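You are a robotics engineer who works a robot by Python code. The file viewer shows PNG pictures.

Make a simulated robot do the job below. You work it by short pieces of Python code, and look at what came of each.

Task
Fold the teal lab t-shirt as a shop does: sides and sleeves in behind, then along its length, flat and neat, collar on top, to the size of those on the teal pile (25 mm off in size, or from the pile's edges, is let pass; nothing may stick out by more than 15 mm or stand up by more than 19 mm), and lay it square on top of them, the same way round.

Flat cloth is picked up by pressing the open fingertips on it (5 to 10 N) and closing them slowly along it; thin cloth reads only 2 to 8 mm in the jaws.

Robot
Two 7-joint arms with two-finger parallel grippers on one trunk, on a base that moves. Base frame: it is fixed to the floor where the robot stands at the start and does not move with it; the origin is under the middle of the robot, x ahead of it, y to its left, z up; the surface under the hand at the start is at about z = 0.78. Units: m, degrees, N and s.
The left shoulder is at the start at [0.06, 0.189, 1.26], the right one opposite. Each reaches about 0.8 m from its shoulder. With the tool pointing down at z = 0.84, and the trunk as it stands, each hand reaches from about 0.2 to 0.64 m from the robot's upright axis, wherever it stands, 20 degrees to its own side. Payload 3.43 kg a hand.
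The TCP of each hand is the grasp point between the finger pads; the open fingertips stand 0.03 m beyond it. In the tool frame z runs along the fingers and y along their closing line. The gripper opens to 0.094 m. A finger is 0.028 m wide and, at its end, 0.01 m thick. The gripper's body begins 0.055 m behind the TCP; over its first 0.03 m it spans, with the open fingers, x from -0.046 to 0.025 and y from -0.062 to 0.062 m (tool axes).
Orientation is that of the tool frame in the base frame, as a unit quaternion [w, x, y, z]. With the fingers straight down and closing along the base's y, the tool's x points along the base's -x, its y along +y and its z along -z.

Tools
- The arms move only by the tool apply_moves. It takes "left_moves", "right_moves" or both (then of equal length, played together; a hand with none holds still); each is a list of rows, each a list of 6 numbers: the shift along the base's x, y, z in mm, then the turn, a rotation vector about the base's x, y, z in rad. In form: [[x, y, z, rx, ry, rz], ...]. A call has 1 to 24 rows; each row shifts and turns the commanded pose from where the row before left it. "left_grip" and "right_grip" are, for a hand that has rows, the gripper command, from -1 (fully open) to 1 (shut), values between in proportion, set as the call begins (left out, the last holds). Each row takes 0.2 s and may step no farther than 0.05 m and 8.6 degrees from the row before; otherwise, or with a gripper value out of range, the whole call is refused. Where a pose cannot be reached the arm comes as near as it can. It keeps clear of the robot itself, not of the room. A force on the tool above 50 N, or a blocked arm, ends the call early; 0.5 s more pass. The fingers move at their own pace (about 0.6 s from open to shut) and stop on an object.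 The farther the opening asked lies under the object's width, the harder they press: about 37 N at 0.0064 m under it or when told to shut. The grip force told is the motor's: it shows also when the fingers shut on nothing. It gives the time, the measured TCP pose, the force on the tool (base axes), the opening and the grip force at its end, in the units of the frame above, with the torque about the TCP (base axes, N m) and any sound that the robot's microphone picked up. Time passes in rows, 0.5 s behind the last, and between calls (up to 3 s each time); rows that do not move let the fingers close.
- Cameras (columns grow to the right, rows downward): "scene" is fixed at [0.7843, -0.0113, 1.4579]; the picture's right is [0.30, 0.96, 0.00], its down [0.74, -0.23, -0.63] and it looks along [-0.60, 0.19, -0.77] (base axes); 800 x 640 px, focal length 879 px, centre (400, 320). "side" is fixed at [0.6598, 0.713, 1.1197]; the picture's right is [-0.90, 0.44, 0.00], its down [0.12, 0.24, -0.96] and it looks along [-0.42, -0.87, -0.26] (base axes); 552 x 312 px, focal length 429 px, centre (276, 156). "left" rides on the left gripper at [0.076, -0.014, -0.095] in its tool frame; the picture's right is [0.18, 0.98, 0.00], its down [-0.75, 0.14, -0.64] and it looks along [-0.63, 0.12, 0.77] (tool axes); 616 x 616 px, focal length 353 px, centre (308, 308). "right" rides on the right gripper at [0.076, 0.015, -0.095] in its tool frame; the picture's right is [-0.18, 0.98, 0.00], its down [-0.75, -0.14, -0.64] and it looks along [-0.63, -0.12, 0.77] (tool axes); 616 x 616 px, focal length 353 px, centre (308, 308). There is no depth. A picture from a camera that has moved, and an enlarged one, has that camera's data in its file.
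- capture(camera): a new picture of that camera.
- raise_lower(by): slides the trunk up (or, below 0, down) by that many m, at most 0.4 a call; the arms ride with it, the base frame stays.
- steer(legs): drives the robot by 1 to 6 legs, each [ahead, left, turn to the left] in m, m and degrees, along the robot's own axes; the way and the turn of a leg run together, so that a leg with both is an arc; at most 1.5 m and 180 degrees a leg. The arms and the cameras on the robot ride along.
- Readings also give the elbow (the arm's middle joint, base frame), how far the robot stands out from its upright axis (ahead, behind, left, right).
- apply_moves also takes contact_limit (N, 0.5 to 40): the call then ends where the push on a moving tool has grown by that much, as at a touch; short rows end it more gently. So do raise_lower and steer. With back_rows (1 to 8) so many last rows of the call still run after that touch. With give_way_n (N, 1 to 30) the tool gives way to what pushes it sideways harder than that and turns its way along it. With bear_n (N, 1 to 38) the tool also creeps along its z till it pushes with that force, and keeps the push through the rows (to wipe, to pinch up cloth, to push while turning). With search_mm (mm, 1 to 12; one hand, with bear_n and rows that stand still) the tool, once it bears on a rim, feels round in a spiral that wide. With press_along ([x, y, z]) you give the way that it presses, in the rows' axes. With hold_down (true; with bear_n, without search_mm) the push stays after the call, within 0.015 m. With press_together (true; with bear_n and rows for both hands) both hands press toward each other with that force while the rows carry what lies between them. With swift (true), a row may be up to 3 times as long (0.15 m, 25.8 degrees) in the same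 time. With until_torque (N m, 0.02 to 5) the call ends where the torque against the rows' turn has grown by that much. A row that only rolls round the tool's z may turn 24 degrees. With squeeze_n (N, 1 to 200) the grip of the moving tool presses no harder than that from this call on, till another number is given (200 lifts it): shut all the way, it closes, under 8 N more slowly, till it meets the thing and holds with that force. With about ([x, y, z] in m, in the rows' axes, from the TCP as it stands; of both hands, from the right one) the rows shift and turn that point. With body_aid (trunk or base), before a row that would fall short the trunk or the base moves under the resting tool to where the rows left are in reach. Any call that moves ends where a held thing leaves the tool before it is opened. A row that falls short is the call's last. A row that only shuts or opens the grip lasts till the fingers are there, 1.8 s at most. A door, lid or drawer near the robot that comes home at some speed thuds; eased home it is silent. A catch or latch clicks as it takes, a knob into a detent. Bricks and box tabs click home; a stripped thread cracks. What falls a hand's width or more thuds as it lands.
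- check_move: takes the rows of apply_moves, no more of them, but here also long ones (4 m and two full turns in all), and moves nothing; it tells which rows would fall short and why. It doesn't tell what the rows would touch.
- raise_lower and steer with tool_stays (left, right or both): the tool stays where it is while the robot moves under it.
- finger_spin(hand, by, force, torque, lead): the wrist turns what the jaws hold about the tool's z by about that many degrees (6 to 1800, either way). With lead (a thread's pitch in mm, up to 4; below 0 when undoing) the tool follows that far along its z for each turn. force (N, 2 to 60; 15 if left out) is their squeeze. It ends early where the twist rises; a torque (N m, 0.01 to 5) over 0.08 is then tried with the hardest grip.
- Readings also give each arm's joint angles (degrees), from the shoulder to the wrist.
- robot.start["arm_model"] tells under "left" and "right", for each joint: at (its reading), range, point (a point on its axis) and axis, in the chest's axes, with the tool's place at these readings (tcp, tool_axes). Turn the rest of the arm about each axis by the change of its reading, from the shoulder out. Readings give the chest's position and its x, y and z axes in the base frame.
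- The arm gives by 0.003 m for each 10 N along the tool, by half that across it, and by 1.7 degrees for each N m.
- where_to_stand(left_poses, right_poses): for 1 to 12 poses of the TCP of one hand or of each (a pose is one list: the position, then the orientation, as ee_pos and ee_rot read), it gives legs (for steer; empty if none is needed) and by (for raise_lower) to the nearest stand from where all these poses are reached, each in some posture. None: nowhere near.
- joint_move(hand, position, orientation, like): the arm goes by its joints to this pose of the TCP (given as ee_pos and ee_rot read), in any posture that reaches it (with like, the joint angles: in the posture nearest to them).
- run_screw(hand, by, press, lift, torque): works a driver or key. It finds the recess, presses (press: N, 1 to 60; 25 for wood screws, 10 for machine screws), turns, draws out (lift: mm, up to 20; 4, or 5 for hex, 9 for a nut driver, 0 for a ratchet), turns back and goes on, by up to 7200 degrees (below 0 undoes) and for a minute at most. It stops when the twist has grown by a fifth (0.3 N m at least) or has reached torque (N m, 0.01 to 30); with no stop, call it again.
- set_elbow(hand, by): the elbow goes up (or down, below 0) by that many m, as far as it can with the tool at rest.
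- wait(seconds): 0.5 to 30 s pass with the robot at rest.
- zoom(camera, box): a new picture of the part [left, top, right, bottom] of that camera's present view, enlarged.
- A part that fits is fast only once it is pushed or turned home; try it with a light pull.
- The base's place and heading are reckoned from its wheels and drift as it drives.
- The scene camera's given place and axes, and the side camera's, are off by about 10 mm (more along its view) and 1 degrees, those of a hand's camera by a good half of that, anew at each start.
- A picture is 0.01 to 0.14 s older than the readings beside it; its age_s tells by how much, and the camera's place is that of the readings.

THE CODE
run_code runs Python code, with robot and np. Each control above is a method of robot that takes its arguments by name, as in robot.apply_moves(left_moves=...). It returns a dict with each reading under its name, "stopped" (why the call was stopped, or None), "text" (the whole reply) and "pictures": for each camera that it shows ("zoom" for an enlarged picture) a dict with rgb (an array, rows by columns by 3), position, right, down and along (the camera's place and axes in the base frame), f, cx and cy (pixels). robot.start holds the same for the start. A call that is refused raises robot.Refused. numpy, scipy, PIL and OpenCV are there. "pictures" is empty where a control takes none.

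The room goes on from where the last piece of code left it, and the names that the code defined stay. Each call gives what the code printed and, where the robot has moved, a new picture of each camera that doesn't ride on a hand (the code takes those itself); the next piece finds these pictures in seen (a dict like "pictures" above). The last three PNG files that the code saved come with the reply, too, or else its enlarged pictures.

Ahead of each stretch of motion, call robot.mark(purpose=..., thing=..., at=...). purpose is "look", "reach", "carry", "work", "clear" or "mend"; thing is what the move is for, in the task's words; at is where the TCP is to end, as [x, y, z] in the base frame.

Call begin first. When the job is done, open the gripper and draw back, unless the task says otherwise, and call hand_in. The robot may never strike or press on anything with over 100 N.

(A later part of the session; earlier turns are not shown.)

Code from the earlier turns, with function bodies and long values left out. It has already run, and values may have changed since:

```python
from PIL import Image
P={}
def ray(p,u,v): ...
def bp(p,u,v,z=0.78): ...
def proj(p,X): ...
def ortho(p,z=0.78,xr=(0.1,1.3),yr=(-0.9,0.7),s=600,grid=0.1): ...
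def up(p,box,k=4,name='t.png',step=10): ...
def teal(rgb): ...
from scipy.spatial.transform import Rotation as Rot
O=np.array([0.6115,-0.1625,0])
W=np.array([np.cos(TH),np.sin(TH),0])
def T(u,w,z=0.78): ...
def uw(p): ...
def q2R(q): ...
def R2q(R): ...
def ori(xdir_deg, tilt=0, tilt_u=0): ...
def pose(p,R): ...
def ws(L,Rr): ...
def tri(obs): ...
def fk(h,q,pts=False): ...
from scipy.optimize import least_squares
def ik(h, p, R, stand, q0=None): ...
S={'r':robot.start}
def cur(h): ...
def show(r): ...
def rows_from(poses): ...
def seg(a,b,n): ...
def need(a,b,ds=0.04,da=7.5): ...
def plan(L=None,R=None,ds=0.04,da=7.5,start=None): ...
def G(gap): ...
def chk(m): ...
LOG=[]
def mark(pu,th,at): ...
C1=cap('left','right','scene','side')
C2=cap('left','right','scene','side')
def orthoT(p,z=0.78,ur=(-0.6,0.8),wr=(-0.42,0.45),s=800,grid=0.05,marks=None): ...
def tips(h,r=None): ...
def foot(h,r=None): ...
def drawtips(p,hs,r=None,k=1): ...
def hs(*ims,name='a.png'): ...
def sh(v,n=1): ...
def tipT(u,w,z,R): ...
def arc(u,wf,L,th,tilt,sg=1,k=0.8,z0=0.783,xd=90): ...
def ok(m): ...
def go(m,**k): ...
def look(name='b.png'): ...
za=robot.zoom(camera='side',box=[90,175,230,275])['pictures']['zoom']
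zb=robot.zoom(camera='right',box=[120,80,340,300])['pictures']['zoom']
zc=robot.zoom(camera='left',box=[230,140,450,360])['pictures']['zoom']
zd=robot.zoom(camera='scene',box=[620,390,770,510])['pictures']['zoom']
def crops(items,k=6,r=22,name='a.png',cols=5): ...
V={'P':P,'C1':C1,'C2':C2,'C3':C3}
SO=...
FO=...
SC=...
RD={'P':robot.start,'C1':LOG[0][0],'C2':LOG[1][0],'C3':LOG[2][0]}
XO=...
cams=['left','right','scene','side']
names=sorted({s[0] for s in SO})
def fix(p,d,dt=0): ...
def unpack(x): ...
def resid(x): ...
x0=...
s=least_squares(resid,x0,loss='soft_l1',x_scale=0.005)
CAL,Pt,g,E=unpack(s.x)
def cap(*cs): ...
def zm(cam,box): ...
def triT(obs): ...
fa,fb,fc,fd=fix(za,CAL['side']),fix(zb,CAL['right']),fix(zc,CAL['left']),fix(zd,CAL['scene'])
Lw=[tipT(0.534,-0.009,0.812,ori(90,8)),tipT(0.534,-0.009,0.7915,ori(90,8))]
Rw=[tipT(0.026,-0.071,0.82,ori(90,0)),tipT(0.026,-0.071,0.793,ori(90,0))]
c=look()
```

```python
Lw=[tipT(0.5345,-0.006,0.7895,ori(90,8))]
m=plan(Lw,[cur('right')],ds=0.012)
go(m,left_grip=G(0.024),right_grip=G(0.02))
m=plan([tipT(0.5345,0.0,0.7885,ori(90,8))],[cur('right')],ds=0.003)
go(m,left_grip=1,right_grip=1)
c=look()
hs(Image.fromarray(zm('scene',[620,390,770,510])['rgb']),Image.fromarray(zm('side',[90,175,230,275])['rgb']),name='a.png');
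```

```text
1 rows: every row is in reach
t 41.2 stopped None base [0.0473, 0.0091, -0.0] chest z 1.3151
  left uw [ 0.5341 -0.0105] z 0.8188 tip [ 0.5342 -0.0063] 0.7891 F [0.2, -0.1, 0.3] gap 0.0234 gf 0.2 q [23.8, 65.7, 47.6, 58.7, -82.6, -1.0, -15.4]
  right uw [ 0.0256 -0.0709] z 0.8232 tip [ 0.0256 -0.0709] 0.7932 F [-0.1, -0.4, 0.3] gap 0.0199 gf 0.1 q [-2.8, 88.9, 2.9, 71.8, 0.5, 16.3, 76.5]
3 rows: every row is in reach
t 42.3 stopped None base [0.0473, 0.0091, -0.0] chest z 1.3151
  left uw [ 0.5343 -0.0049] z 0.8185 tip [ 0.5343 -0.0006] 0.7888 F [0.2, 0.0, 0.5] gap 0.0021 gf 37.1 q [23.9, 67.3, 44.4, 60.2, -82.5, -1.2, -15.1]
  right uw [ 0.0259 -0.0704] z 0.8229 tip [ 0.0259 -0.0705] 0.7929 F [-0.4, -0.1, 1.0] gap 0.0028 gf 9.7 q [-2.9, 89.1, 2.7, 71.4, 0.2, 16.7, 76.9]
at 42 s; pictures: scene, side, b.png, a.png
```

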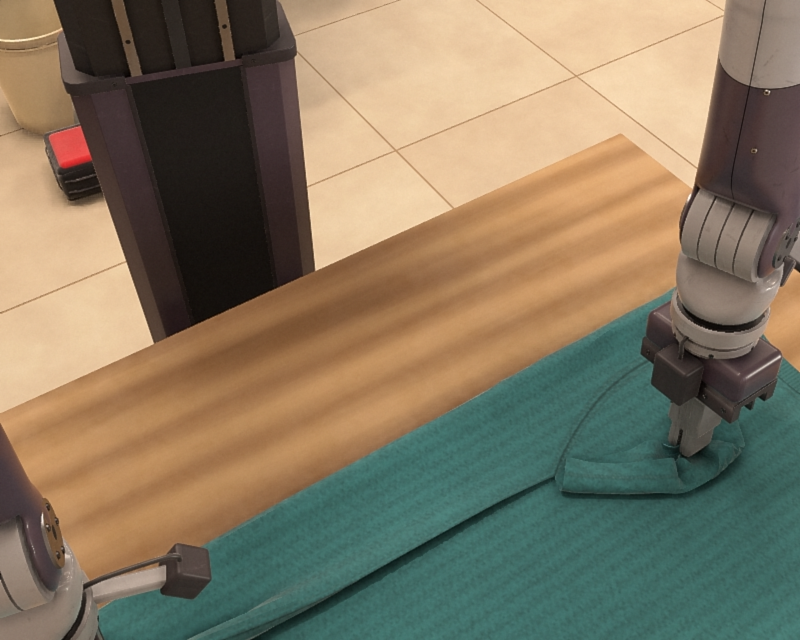

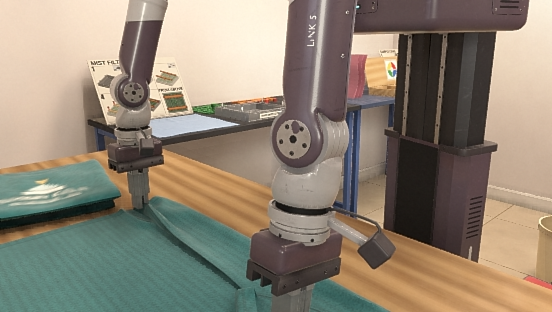

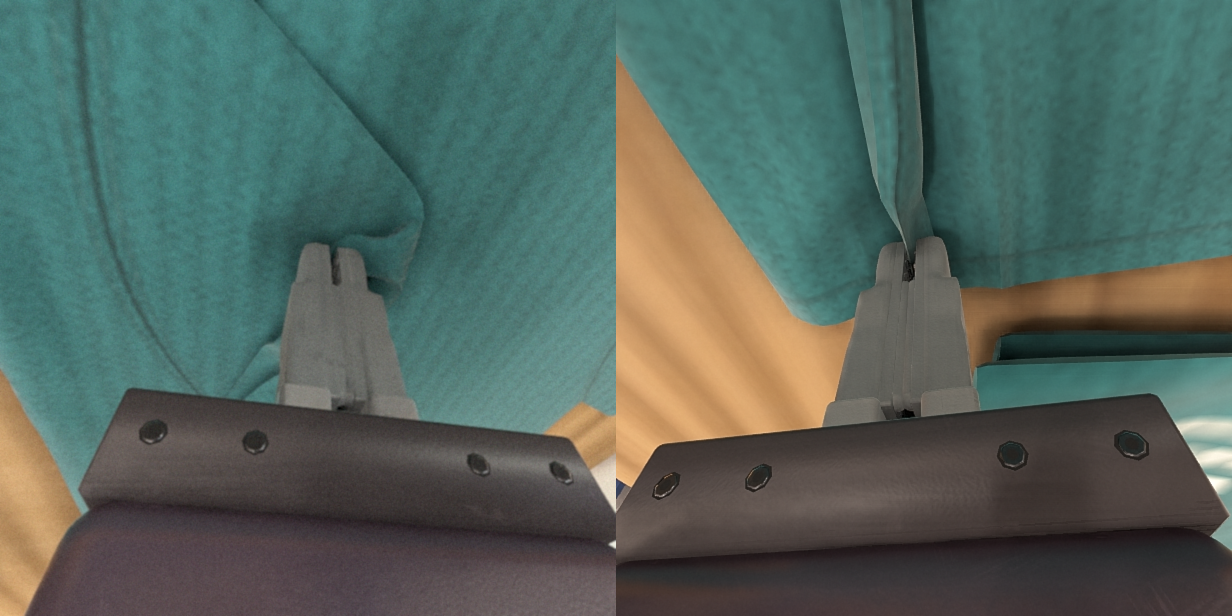

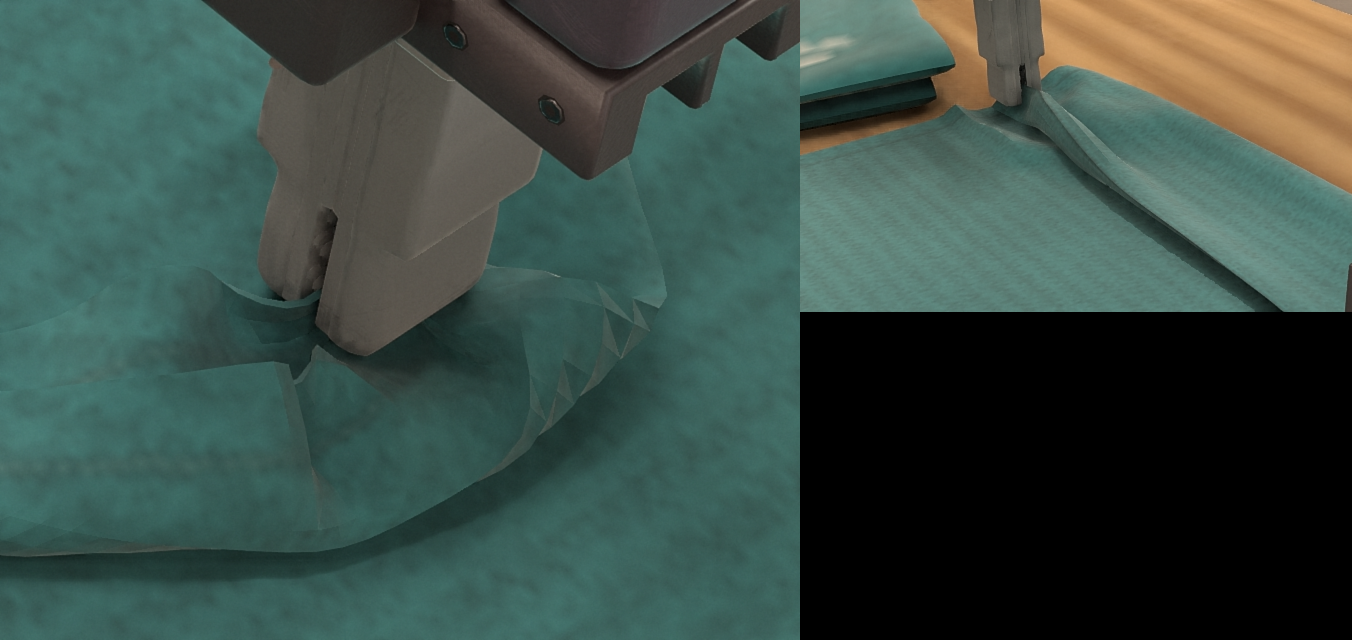

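```python
Lw=[tipT(0.5345,0.006,0.805,ori(90,6)),tipT(0.535,0.03,0.82,ori(90,0)),tipT(0.535,0.055,0.812,ori(90,-6)),tipT(0.535,0.068,0.803,ori(90,-10))]
Rw=[tipT(0.026,-0.072,0.802,ori(90,0)),tipT(0.026,-0.076,0.812,ori(90,0)),tipT(0.026,-0.079,0.82,ori(90,0)),tipT(0.026,-0.08,0.823,ori(90,0))]
mark('mend','teal lab t-shirt, curled sleeve tip and hem edge',Lw[-1][0])
go(plan(Lw,Rw,ds=0.012,da=3))
c=look()
hs(Image.fromarray(zm('scene',[560,380,800,572])['rgb']),Image.fromarray(zm('side',[90,175,230,275])['rgb']),name='a.png');
```

```text
10 rows: every row is in reach
t 46.8 stopped None base [0.0473, 0.0091, -0.0] chest z 1.3132
  left uw [0.5353 0.0731] z 0.8328 tip [0.5354 0.0679] 0.8033 F [0.0, -0.2, 0.1] gap 0.0021 gf 37.3 q [21.6, 99.3, -3.8, 49.3, -1.5, 45.1, -95.0]
  right uw [ 0.0267 -0.0809] z 0.8531 tip [ 0.0266 -0.0808] 0.8231 F [-0.1, -0.1, -0.4] gap 0.0028 gf 9.4 q [-2.8, 79.8, 7.6, 78.6, -0.7, 13.6, 77.6]
at 47 s; pictures: scene, side, b.png, a.png
```

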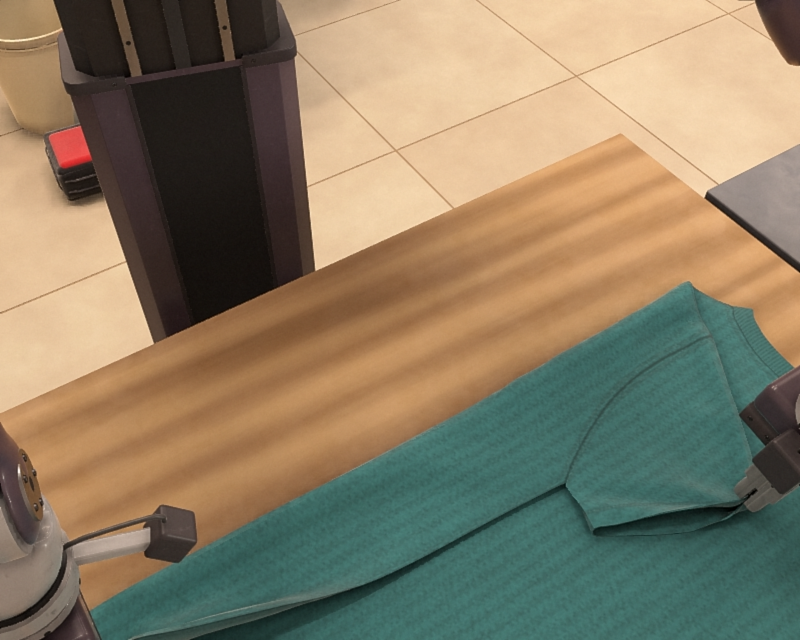

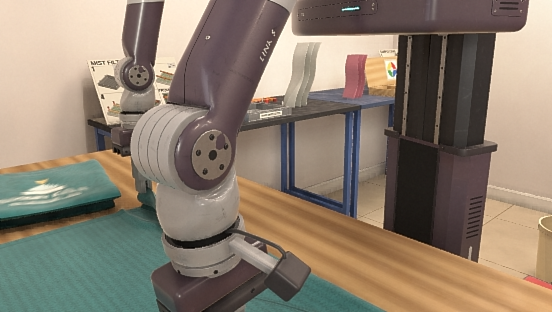

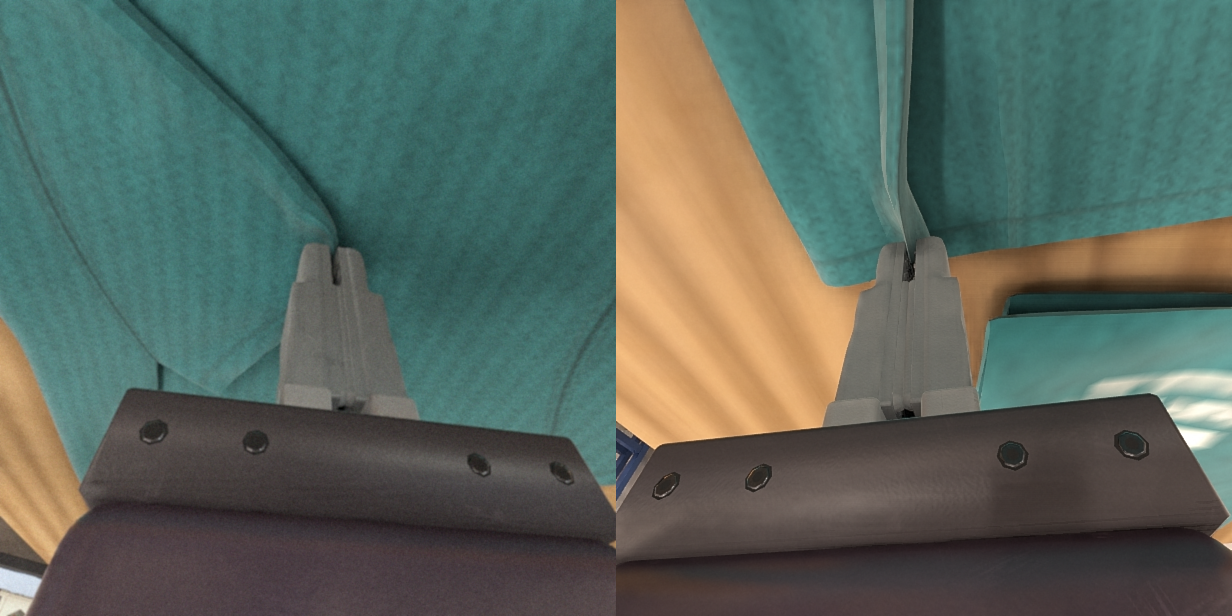

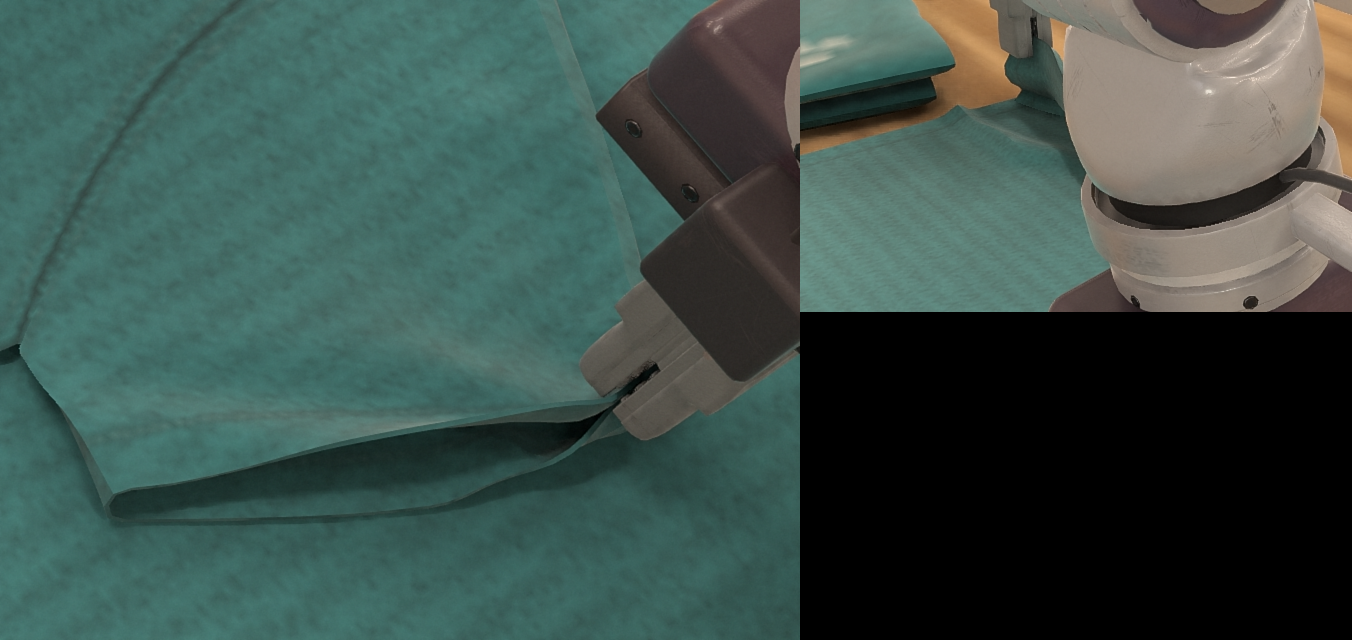

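```python
Lw=[tipT(0.535,0.072,0.803,ori(90,-9)),tipT(0.535,0.082,0.806,ori(90,-6)),tipT(0.535,0.09,0.825,ori(90,-3)),tipT(0.53,0.095,0.87,ori(90,0))]
Rw=[tipT(0.026,-0.072,0.821,ori(90,0)),tipT(0.026,-0.056,0.82,ori(90,0)),tipT(0.026,-0.04,0.835,ori(90,0)),tipT(0.026,-0.03,0.88,ori(90,0))]
mark('clear','teal lab t-shirt, near flap',Lw[-1][0])
go(plan(Lw,Rw,ds=0.025,da=4),left_grip=G(0.036),right_grip=G(0.036))
c=look()
hs(Image.fromarray(zm('scene',[560,380,800,572])['rgb']),Image.fromarray(zm('side',[90,175,230,275])['rgb']),name='a.png');
orthoT(c['scene'],z=0.787,ur=(-0.05,0.8),wr=(-0.3,0.2),s=1300).save('c.png')
```

```text
5 rows: every row is in reach
t 48.3 stopped None base [0.0473, 0.0091, -0.0] chest z 1.3131
  left uw [0.5296 0.0941] z 0.9001 tip [0.5296 0.0942] 0.8701 F [0.3, 0.0, -0.2] gap 0.036 gf 0.0 q [21.2, 80.3, 2.0, 68.6, 0.1, 28.8, -95.5]
  right uw [ 0.0259 -0.0303] z 0.9104 tip [ 0.0261 -0.0302] 0.8804 F [0.3, -0.3, -0.3] gap 0.0357 gf 0.0 q [-3.8, 76.4, 3.3, 74.4, 1.1, 25.8, 77.0]
at 48 s; pictures: scene, side, b.png, a.png, c.png
```

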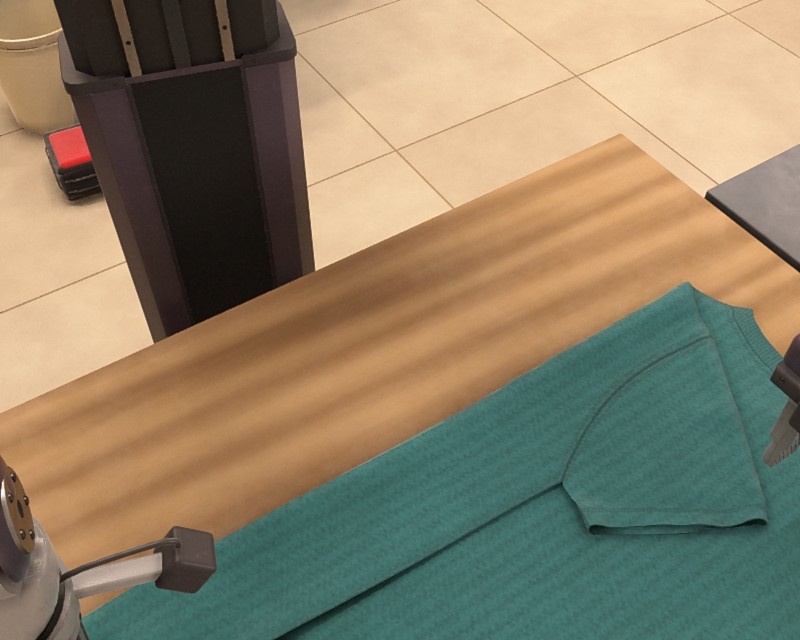

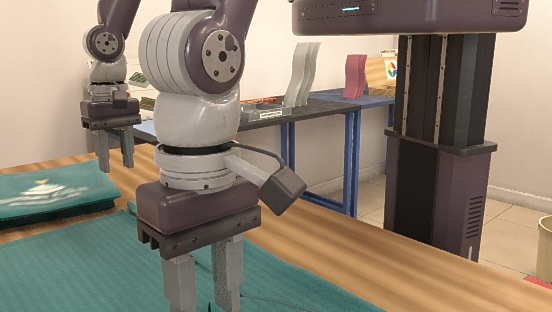

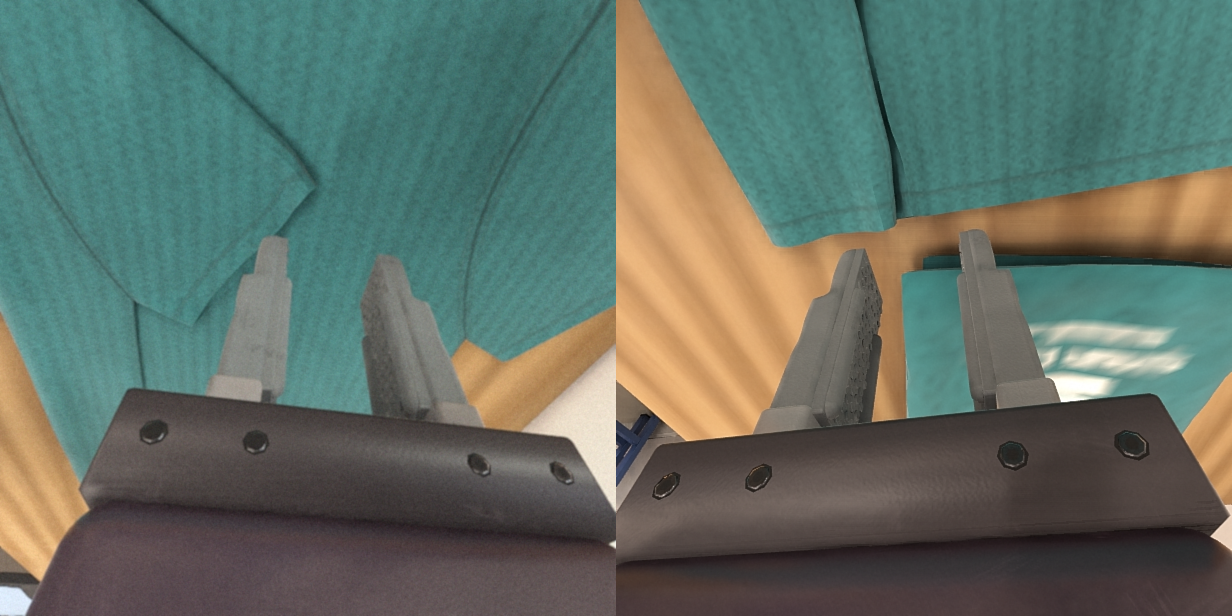

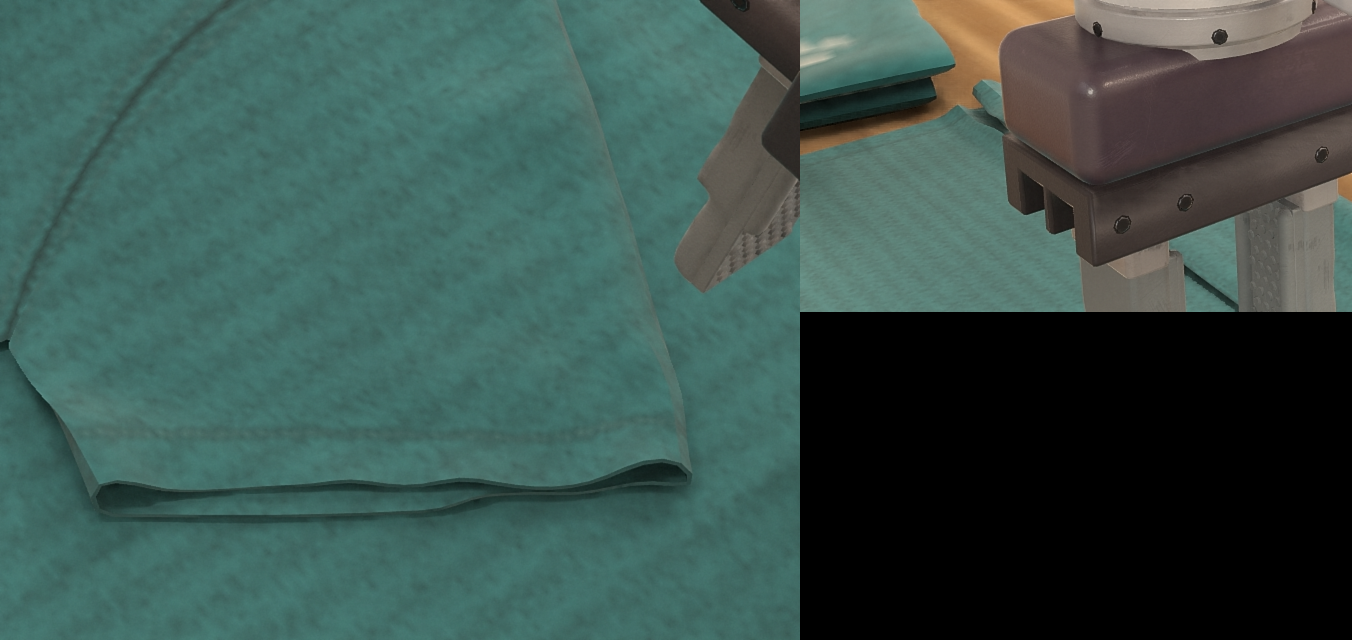

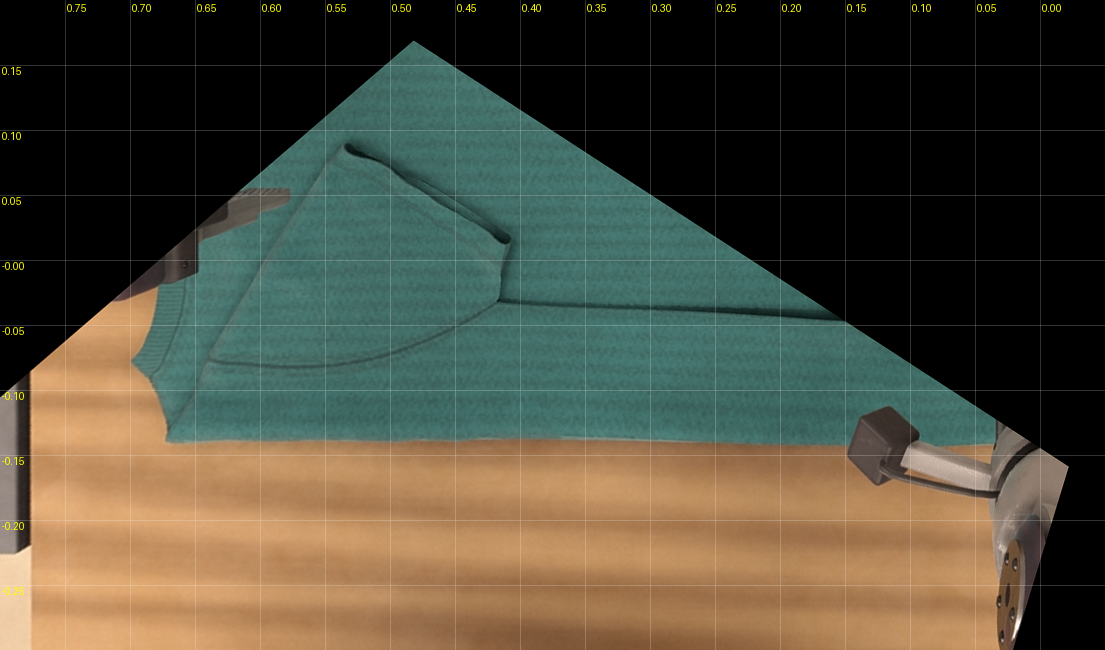

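```python
def stand_of(r):
    if r.get('legs') is None: return None
    x,y,h=S['r']['robot x, y, heading']
    for a,l,t in r['legs']:
        c_,s_=np.cos(np.radians(h)),np.sin(np.radians(h)); x+=a*c_-l*s_; y+=a*s_+l*c_; h+=t
    return np.round([x,y,h,S['r']['chest position'][2]+r['by']],3),uw((x,y))
def wts(L,R):
    k={}
    if L:k['left_poses']=[pose(*p) for p in L]
    if R:k['right_poses']=[pose(*p) for p in R]
    return stand_of(robot.where_to_stand(**k))
print('far',wts([(T(0.50,0.33,0.811),ori(60))],[(T(0.026,0.222,0.811),ori(90))]))
print('far2',wts([(T(0.48,0.315,0.811),ori(60))],[(T(0.026,0.222,0.811),ori(90))]))
print('open end, left far',wts([(T(0.65,0.115,0.815),ori(180))],[(T(0.65,-0.115,0.815),ori(180))]))
print('pile end, left far',wts([(T(-0.37,0.15,0.86),ori(190))],[(T(-0.33,-0.08,0.86),ori(190))]))
print('pile end, right far',wts([(T(-0.33,-0.08,0.86),ori(190))],[(T(-0.37,0.15,0.86),ori(190))]))
fs=fix(P['side'],CAL['side']); print('table right corner',uw(bp(fs,147,143.5)))
fl=fix(C2['left'],CAL['left'])
for z in (0.15,0.25,0.3):
    print(z,[np.round(bp(fl,a,b,z)[:2],3) for a,b in [(66,45),(95,14),(243,68),(243,100),(100,228),(225,277),(140,85),(120,215)]])
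Image.fromarray(zm('side',[110,125,230,193])['rgb']).save('a.png')
```

```text
far None
far2 None
open end, left far (array([0.047, 0.234, 0.   , 1.113]), array([ 0.5352, -0.4349]))
pile end, left far (array([  0.272,  -0.441, -30.   ,   1.113]), array([-0.1755, -0.4022]))
pile end, right far (array([ 0.347, -0.441,  0.   ,  1.113]), array([-0.1959, -0.33  ]))
table right corner [-0.5312 -0.3666]
0.15 [array([-0.257,  0.095]), array([-0.215,  0.163]), array([0.037, 0.202]), array([0.055, 0.153]), array([-0.167, -0.26 ]), array([ 0.151, -0.264]), array([-0.129,  0.09 ]), array([-0.128, -0.203])]
0.25 [array([-0.21 ,  0.124]), array([-0.173,  0.184]), array([0.047, 0.218]), array([0.062, 0.175]), array([-0.131, -0.185]), array([ 0.146, -0.189]), array([-0.098,  0.121]), array([-0.097, -0.135])]
0.3 [array([-0.186,  0.139]), array([-0.152,  0.194]), array([0.052, 0.226]), array([0.066, 0.186]), array([-0.113, -0.147]), array([ 0.143, -0.151]), array([-0.082,  0.136]), array([-0.081, -0.101])]
at 48 s; pictures: scene, side, a.png
```

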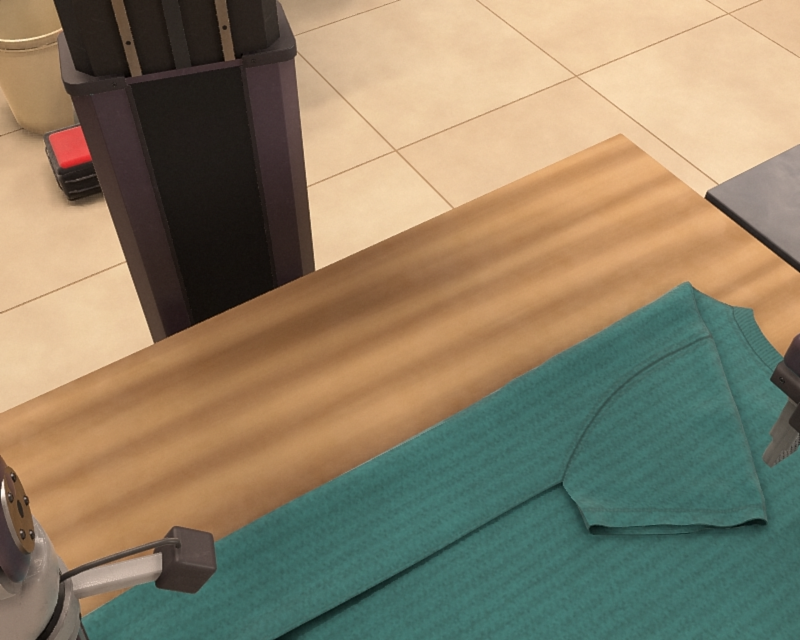

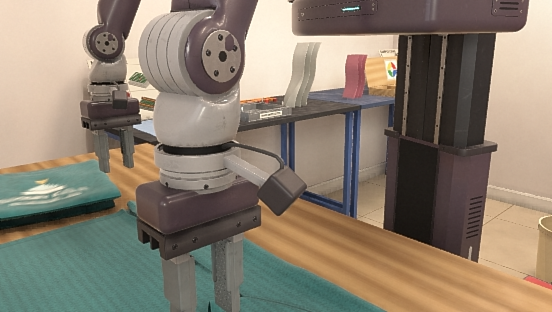

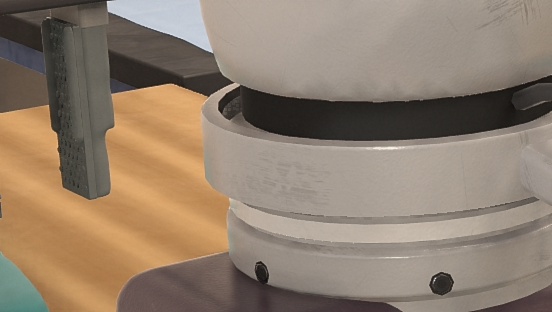

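```python
for lw,rw in [(0.30,0.20),(0.28,0.18),(0.26,0.16)]:
    print(lw,rw,wts([(T(0.48,lw,0.811),ori(60))],[(T(0.026,rw,0.811),ori(90))]))
for lw in (0.30,0.32,0.335): print('L only',lw,wts([(T(0.5,lw,0.811),ori(60))],None))
print('tilt',wts([tipT(0.528,0.355,0.783,ori(180,20))],[(T(0.026,0.222,0.811),ori(90))]))
print('tilt',wts([tipT(0.528,0.355,0.783,ori(180,20))],[tipT(0.026,0.235,0.783,ori(180,15))]))
```

```text
0.3 0.2 (array([ 0.272, -0.066, 15.   ,  1.113]), array([ 0.1853, -0.3001]))
0.28 0.18 (array([ 0.272, -0.066, 15.   ,  1.013]), array([ 0.1853, -0.3001]))
0.26 0.16 (array([0.197, 0.084, 0.   , 1.013]), array([ 0.3501, -0.3314]))
L only 0.3 (array([0.197, 0.084, 0.   , 1.013]), array([ 0.3501, -0.3314]))
L only 0.32 (array([0.197, 0.084, 0.   , 1.113]), array([ 0.3501, -0.3314]))
L only 0.335 None
tilt (array([ 0.272, -0.066, 15.   ,  1.013]), array([ 0.1853, -0.3001]))
tilt (array([0.197, 0.084, 0.   , 1.013]), array([ 0.3501, -0.3314]))
at 48 s; pictures: scene, side
```

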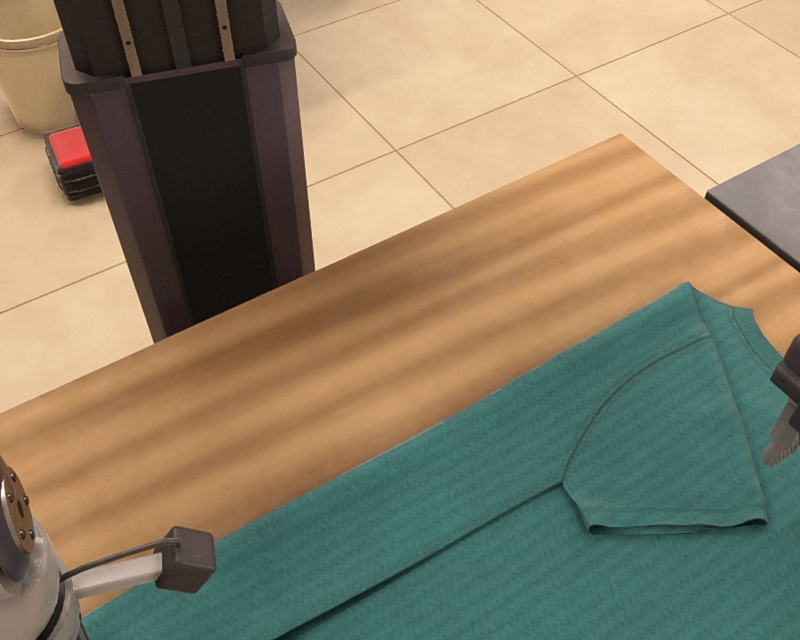

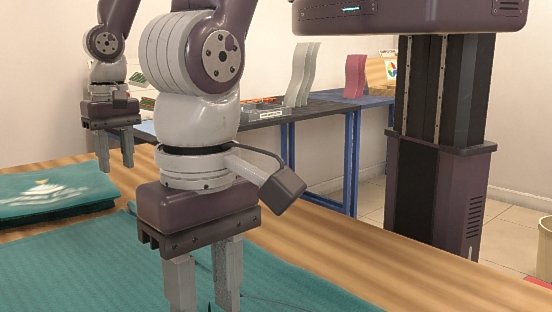

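```python
def emu(stand,Lw,Rw,ds=0.2,da=40):
    x,y,h=S['r']['robot x, y, heading']; zc=S['r']['chest position'][2]
    Rr=Rot.from_euler('z',h-stand[2],degrees=True)
    f=lambda ws:[(Rr.apply(p-[stand[0],stand[1],stand[3]])+[x,y,zc],Rr*R) for p,R in ws] if ws else None
    return ok(plan(f(Lw),f(Rw),ds=ds,da=da))
for zc_ in (1.12,1.15,1.18):
    emu((0.212,0.04,0,zc_),[(T(0.504,0.3326,0.83),ori(60)),(T(0.504,0.3326,0.808),ori(60))],[(T(0.026,0.222,0.83),ori(90)),(T(0.026,0.222,0.808),ori(90))])
emu((0.212,0.04,0,1.15),[(T(0.51,0.338,0.83),ori(60)),(T(0.51,0.338,0.808),ori(60))],[(T(0.026,0.228,0.83),ori(90)),(T(0.026,0.228,0.808),ori(90))])
```

```text
2 rows: every row is in reach
2 rows: every row is in reach
2 rows: every row is in reach
2 rows: every row is in reach
at 48 s; pictures: scene, side
```

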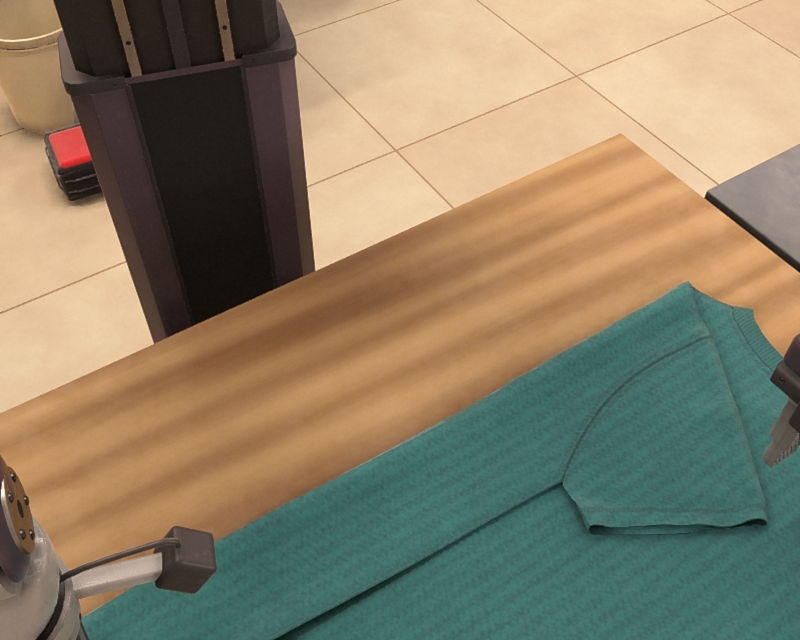

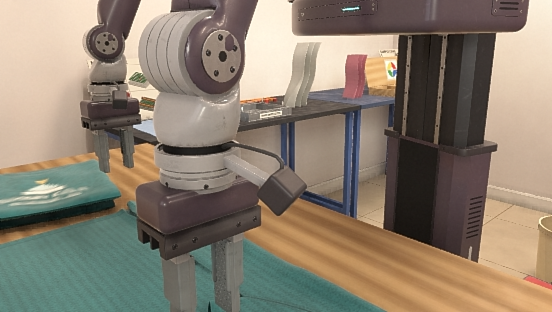

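```python
mark('reach','teal lab t-shirt, far sleeve and hem corner',T(0.504,0.333,0.811))
r=show(robot.steer(legs=[[0.165,0.031,0]])); print(r.get('cut short'))
assert not r['stopped'] and not r.get('cut short')
r=show(robot.raise_lower(by=-0.15,tool_stays='both')); print(r.get('cut short'))
c=look(); C4=c
hs(drawtips(c['scene'],['left','right']),drawtips(c['side'],['left','right']),name='c.png')
hs(orthoT(c['left'],z=0.783,ur=(0.3,0.72),wr=(0.0,0.42),s=1400,marks=foot('left')),orthoT(c['right'],z=0.783,ur=(-0.26,0.16),wr=(-0.1,0.32),s=1400,marks=foot('right')));
```

```text
t 50.3 stopped None base [0.2119, 0.042, 0.0] chest z 1.313
  left uw [0.5168 0.2616] z 0.8994 tip [0.5168 0.2615] 0.8694 F [0.1, -0.1, -0.1] gap 0.036 gf 0.1 q [21.2, 80.6, 1.9, 68.2, 0.1, 29.3, -95.5]
  right uw [0.0127 0.1388] z 0.9094 tip [0.0129 0.1388] 0.8794 F [-0.4, -0.3, 0.3] gap 0.0357 gf 0.0 q [-3.8, 76.6, 3.1, 74.1, 1.1, 26.0, 77.0]
None
t 56.4 stopped None base [0.2118, 0.042, 0.0] chest z 1.1688
  left uw [0.5166 0.2606] z 0.9009 tip [0.5166 0.2606] 0.8709 F [0.0, -0.1, 0.2] gap 0.036 gf 0.0 q [21.1, 55.2, 8.3, 78.6, 0.1, 37.8, -95.3]
  right uw [0.0128 0.1374] z 0.9104 tip [0.013  0.1374] 0.8804 F [0.0, -0.7, 0.1] gap 0.0357 gf 0.1 q [-3.8, 51.0, 10.3, 82.5, 0.9, 36.1, 77.2]
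None
at 56 s; pictures: scene, side, b.png, c.png, a.png
```

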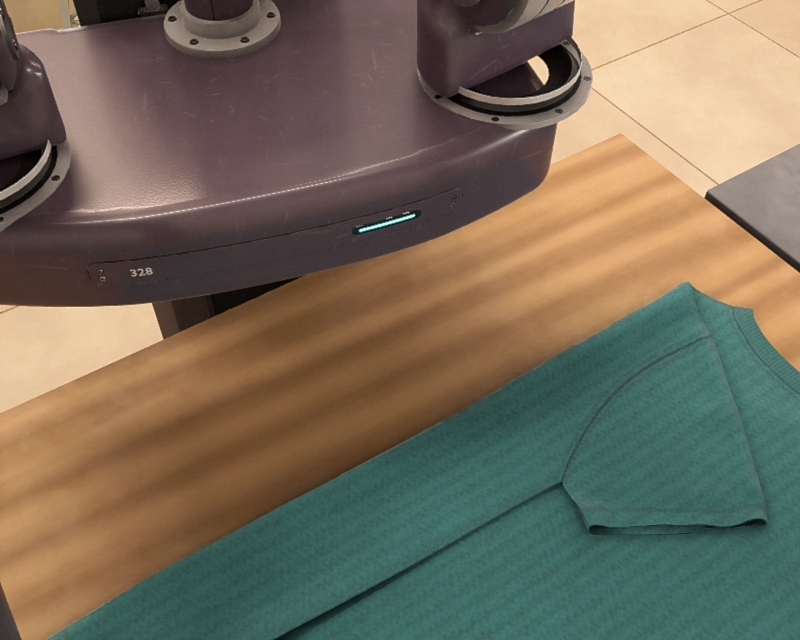

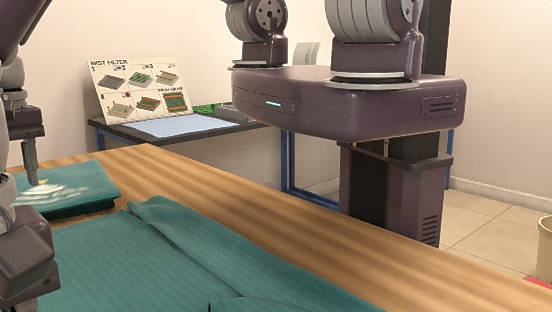

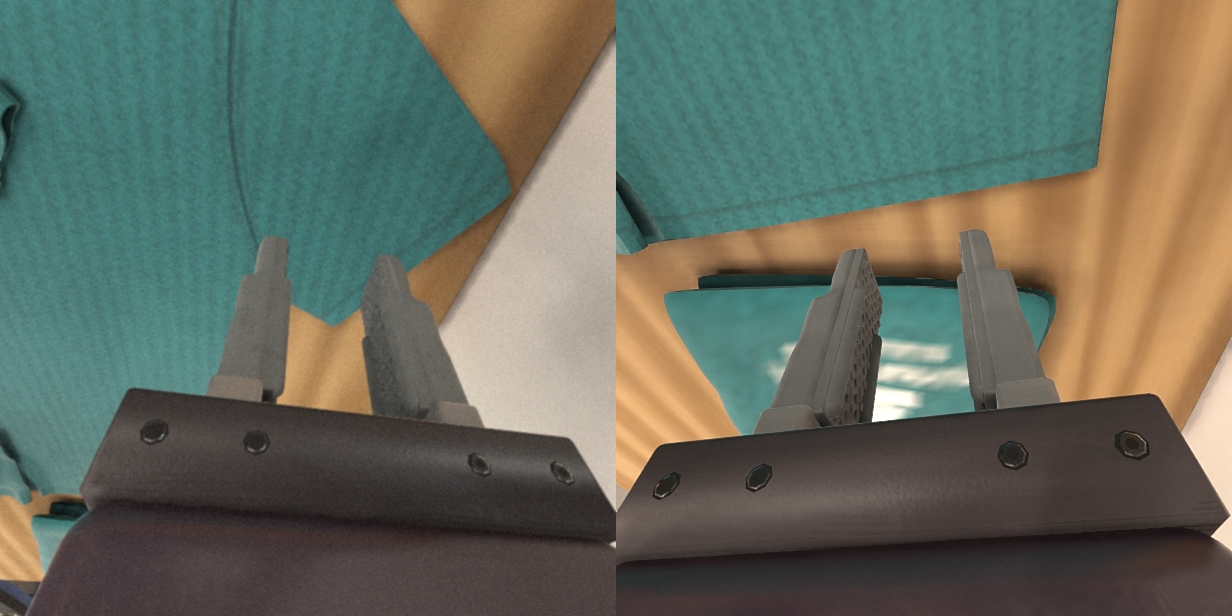

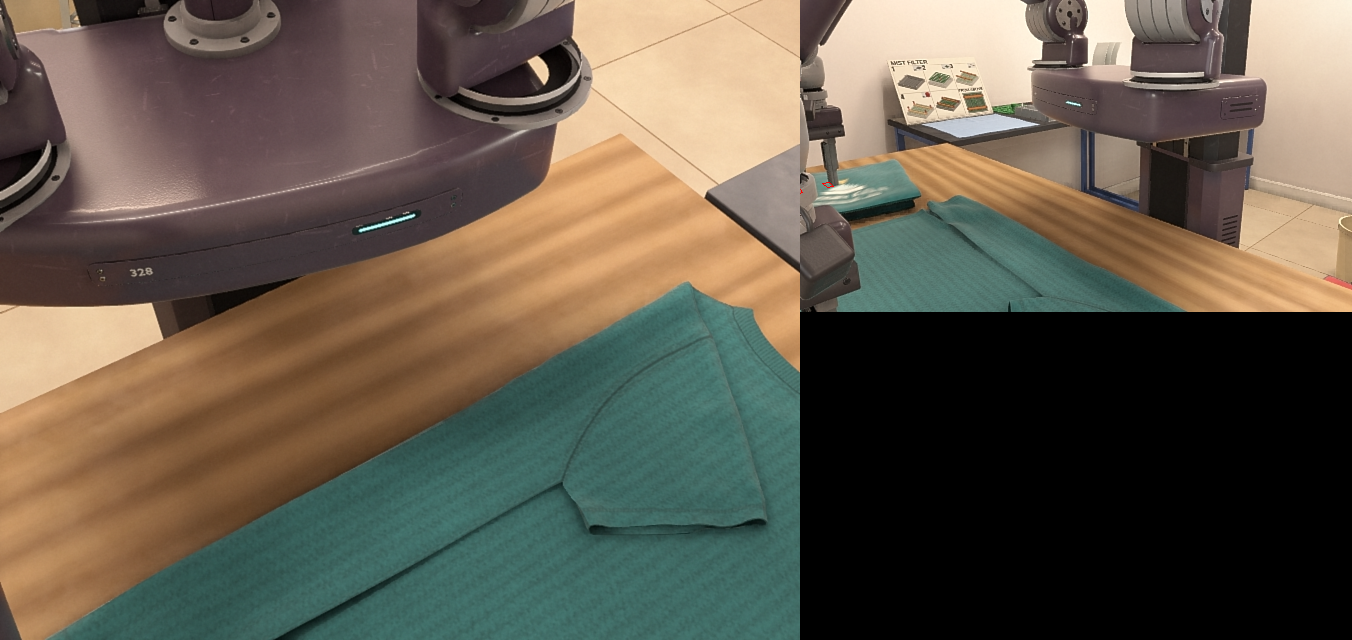

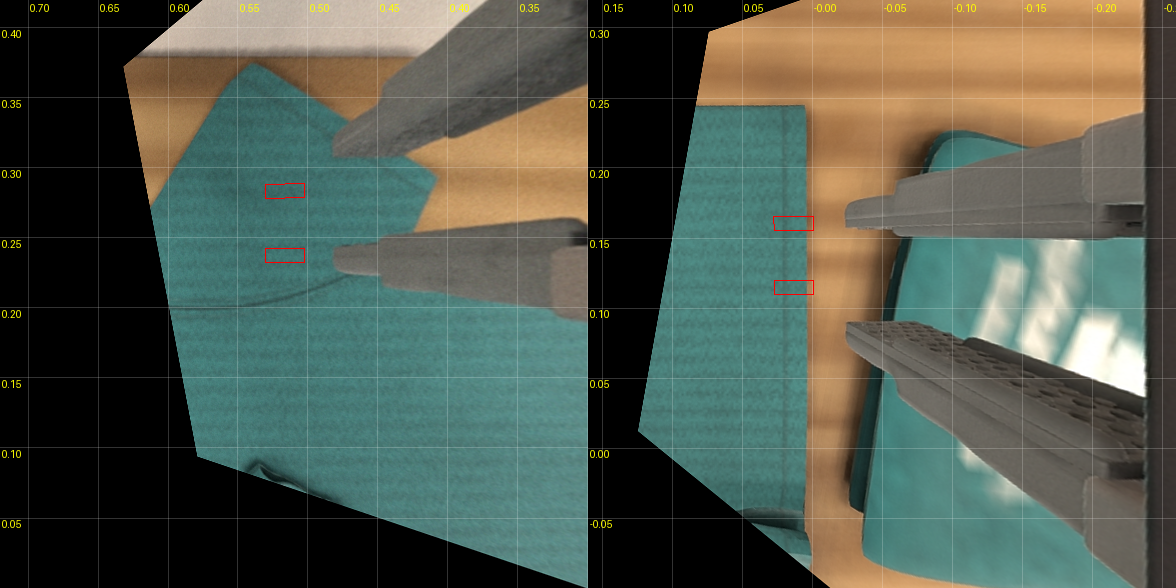

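```python
C5=[o for r_,o in LOG if abs(r_['time_s']-48.3)<0.5 and 'right' in o][0]
C6=[o for r_,o in LOG if abs(r_['time_s']-38.3)<0.5 and 'right' in o][0]
Pc={k:fix(v,CAL[k]) for k,v in P.items()}; C1c={k:fix(v,CAL[k]) for k,v in C1.items()}
zs=zm('side',[0,145,140,235])
for z in (0.808,):
    kw=dict(z=z,ur=(-0.46,0.02),wr=(-0.18,0.28),s=1000,grid=0.05)
    ims=[orthoT(p,**kw) for p in (Pc['right'],C1c['right'],C5['right'],C4['right'],zs,C4['left'])]
    a=np.vstack([np.hstack([np.array(i) for i in ims[:3]]),np.hstack([np.array(i) for i in ims[3:]])]); Image.fromarray(a).save('a.png')
fza=fix(za,CAL['side'])
print('near fold corner',triT([(C4['right'],48.5,294),(C5['right'],286.5,271),(C6['right'],300.5,303),(C4['side'],121,195.5)]))
```

```text
near fold corner (array([-0.0229, -0.0537]), np.float64(0.8067), [0.0017, 0.0038, 0.0041, 0.0035])
at 56 s; pictures: a.png
```

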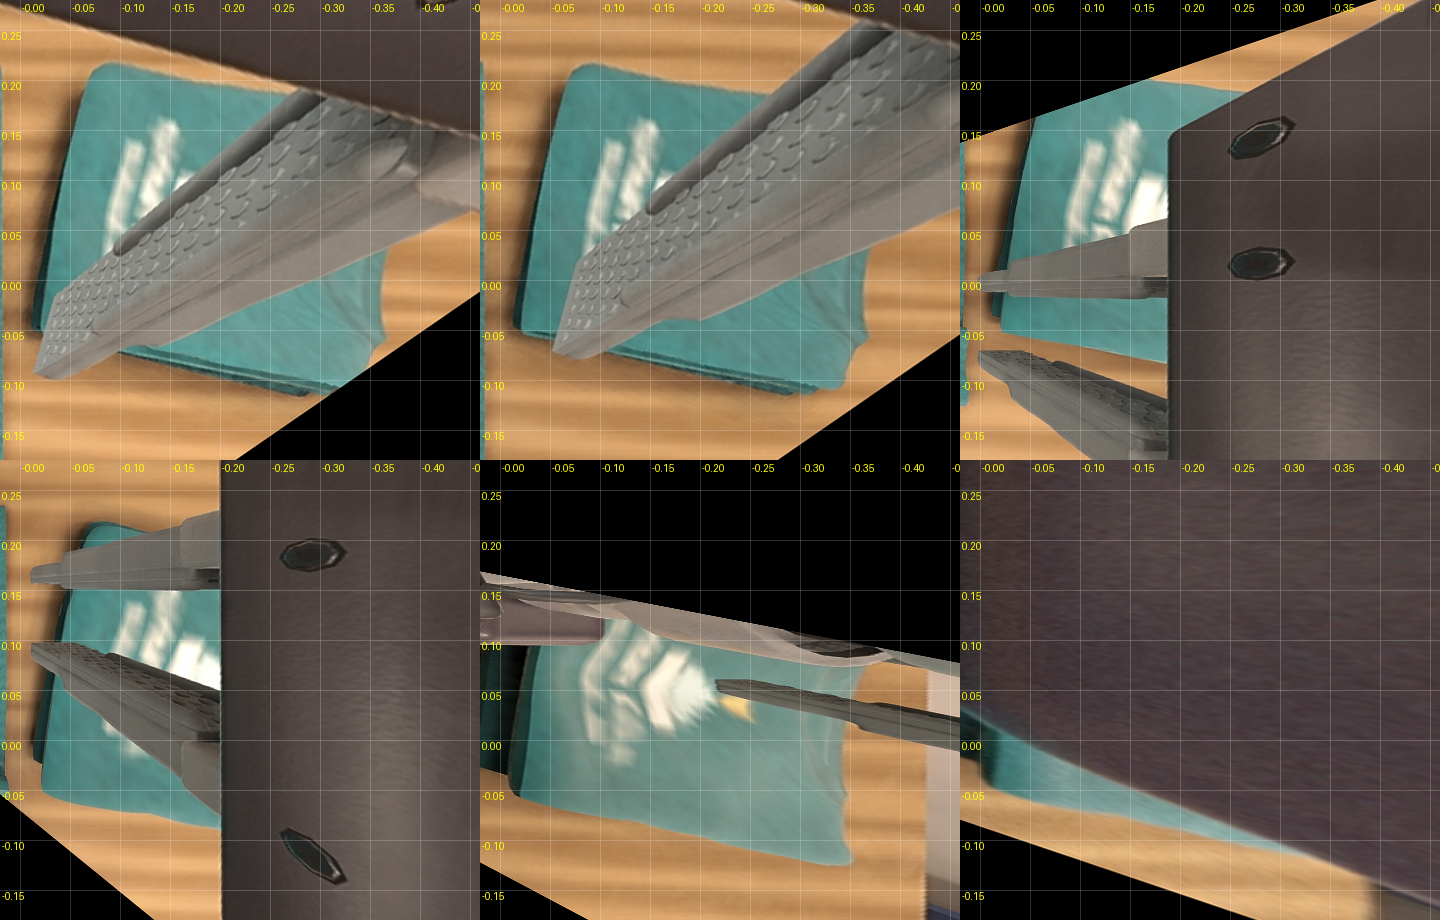

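```python
import itertools
HB=np.array([p for p in itertools.product((-.046,.025),(-.062,.062),(-.12,-.055))]+[p for p in itertools.product((.05,.10),(-.035,.035),(-.125,-.075))]+[(0.055*np.cos(a),0.055*np.sin(a),z) for a in np.arange(0,6.28,0.52) for z in(-.26,-.15)]+[p for p in itertools.product((-.014,.014),(-.03,.03),(.03,))])
def ext(m,h):
    p,R=cur(h); mx=-9; mz=9
    for row in m[h+'_moves']:
        p=p+np.array(row[:3])/1000; R=Rot.from_rotvec(row[3:])*R; X=p+R.apply(HB); mx=max(mx,((X-O)@W).max()); mz=min(mz,X[:-4,2].min())
    return round(mx,3),round(mz,3)
Lw=[tipT(0.521,0.305,0.85,ori(150,14)),tipT(0.526,0.352,0.803,ori(180,22))]
Rw=[tipT(0.022,0.19,0.845,ori(90)),tipT(0.026,0.218,0.798,ori(90))]
m=plan(Lw,Rw); print(ext(m,'left'),ext(m,'right'))
assert ext(m,'left')[0]<0.374
go(m,left_grip=G(0.036),right_grip=G(0.034))
c=look()
hs(orthoT(c['left'],z=0.783,ur=(0.44,0.62),wr=(0.24,0.42),s=3300,grid=0.02,marks=foot('left')),orthoT(c['right'],z=0.783,ur=(-0.06,0.12),wr=(0.12,0.30),s=3300,grid=0.02,marks=foot('right')));
```

```text
(np.float64(0.365), np.float64(0.863)) (np.float64(0.28), np.float64(0.883))
14 rows: every row is in reach
t 59.8 stopped None base [0.2118, 0.042, 0.0] chest z 1.169
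  left uw [0.526  0.3402] z 0.8304 tip [0.5259 0.3513] 0.8025 F [0.1, 0.0, 0.0] gap 0.036 gf 0.1 q [22.2, 67.4, 10.3, 69.2, 12.8, 11.6, -18.8]
  right uw [0.0269 0.2176] z 0.8278 tip [0.0269 0.2176] 0.7978 F [-0.3, -0.5, 0.0] gap 0.0357 gf 0.0 q [-7.1, 79.7, 1.5, 50.4, 0.3, 48.4, 81.5]
at 60 s; pictures: scene, side, b.png, a.png
```

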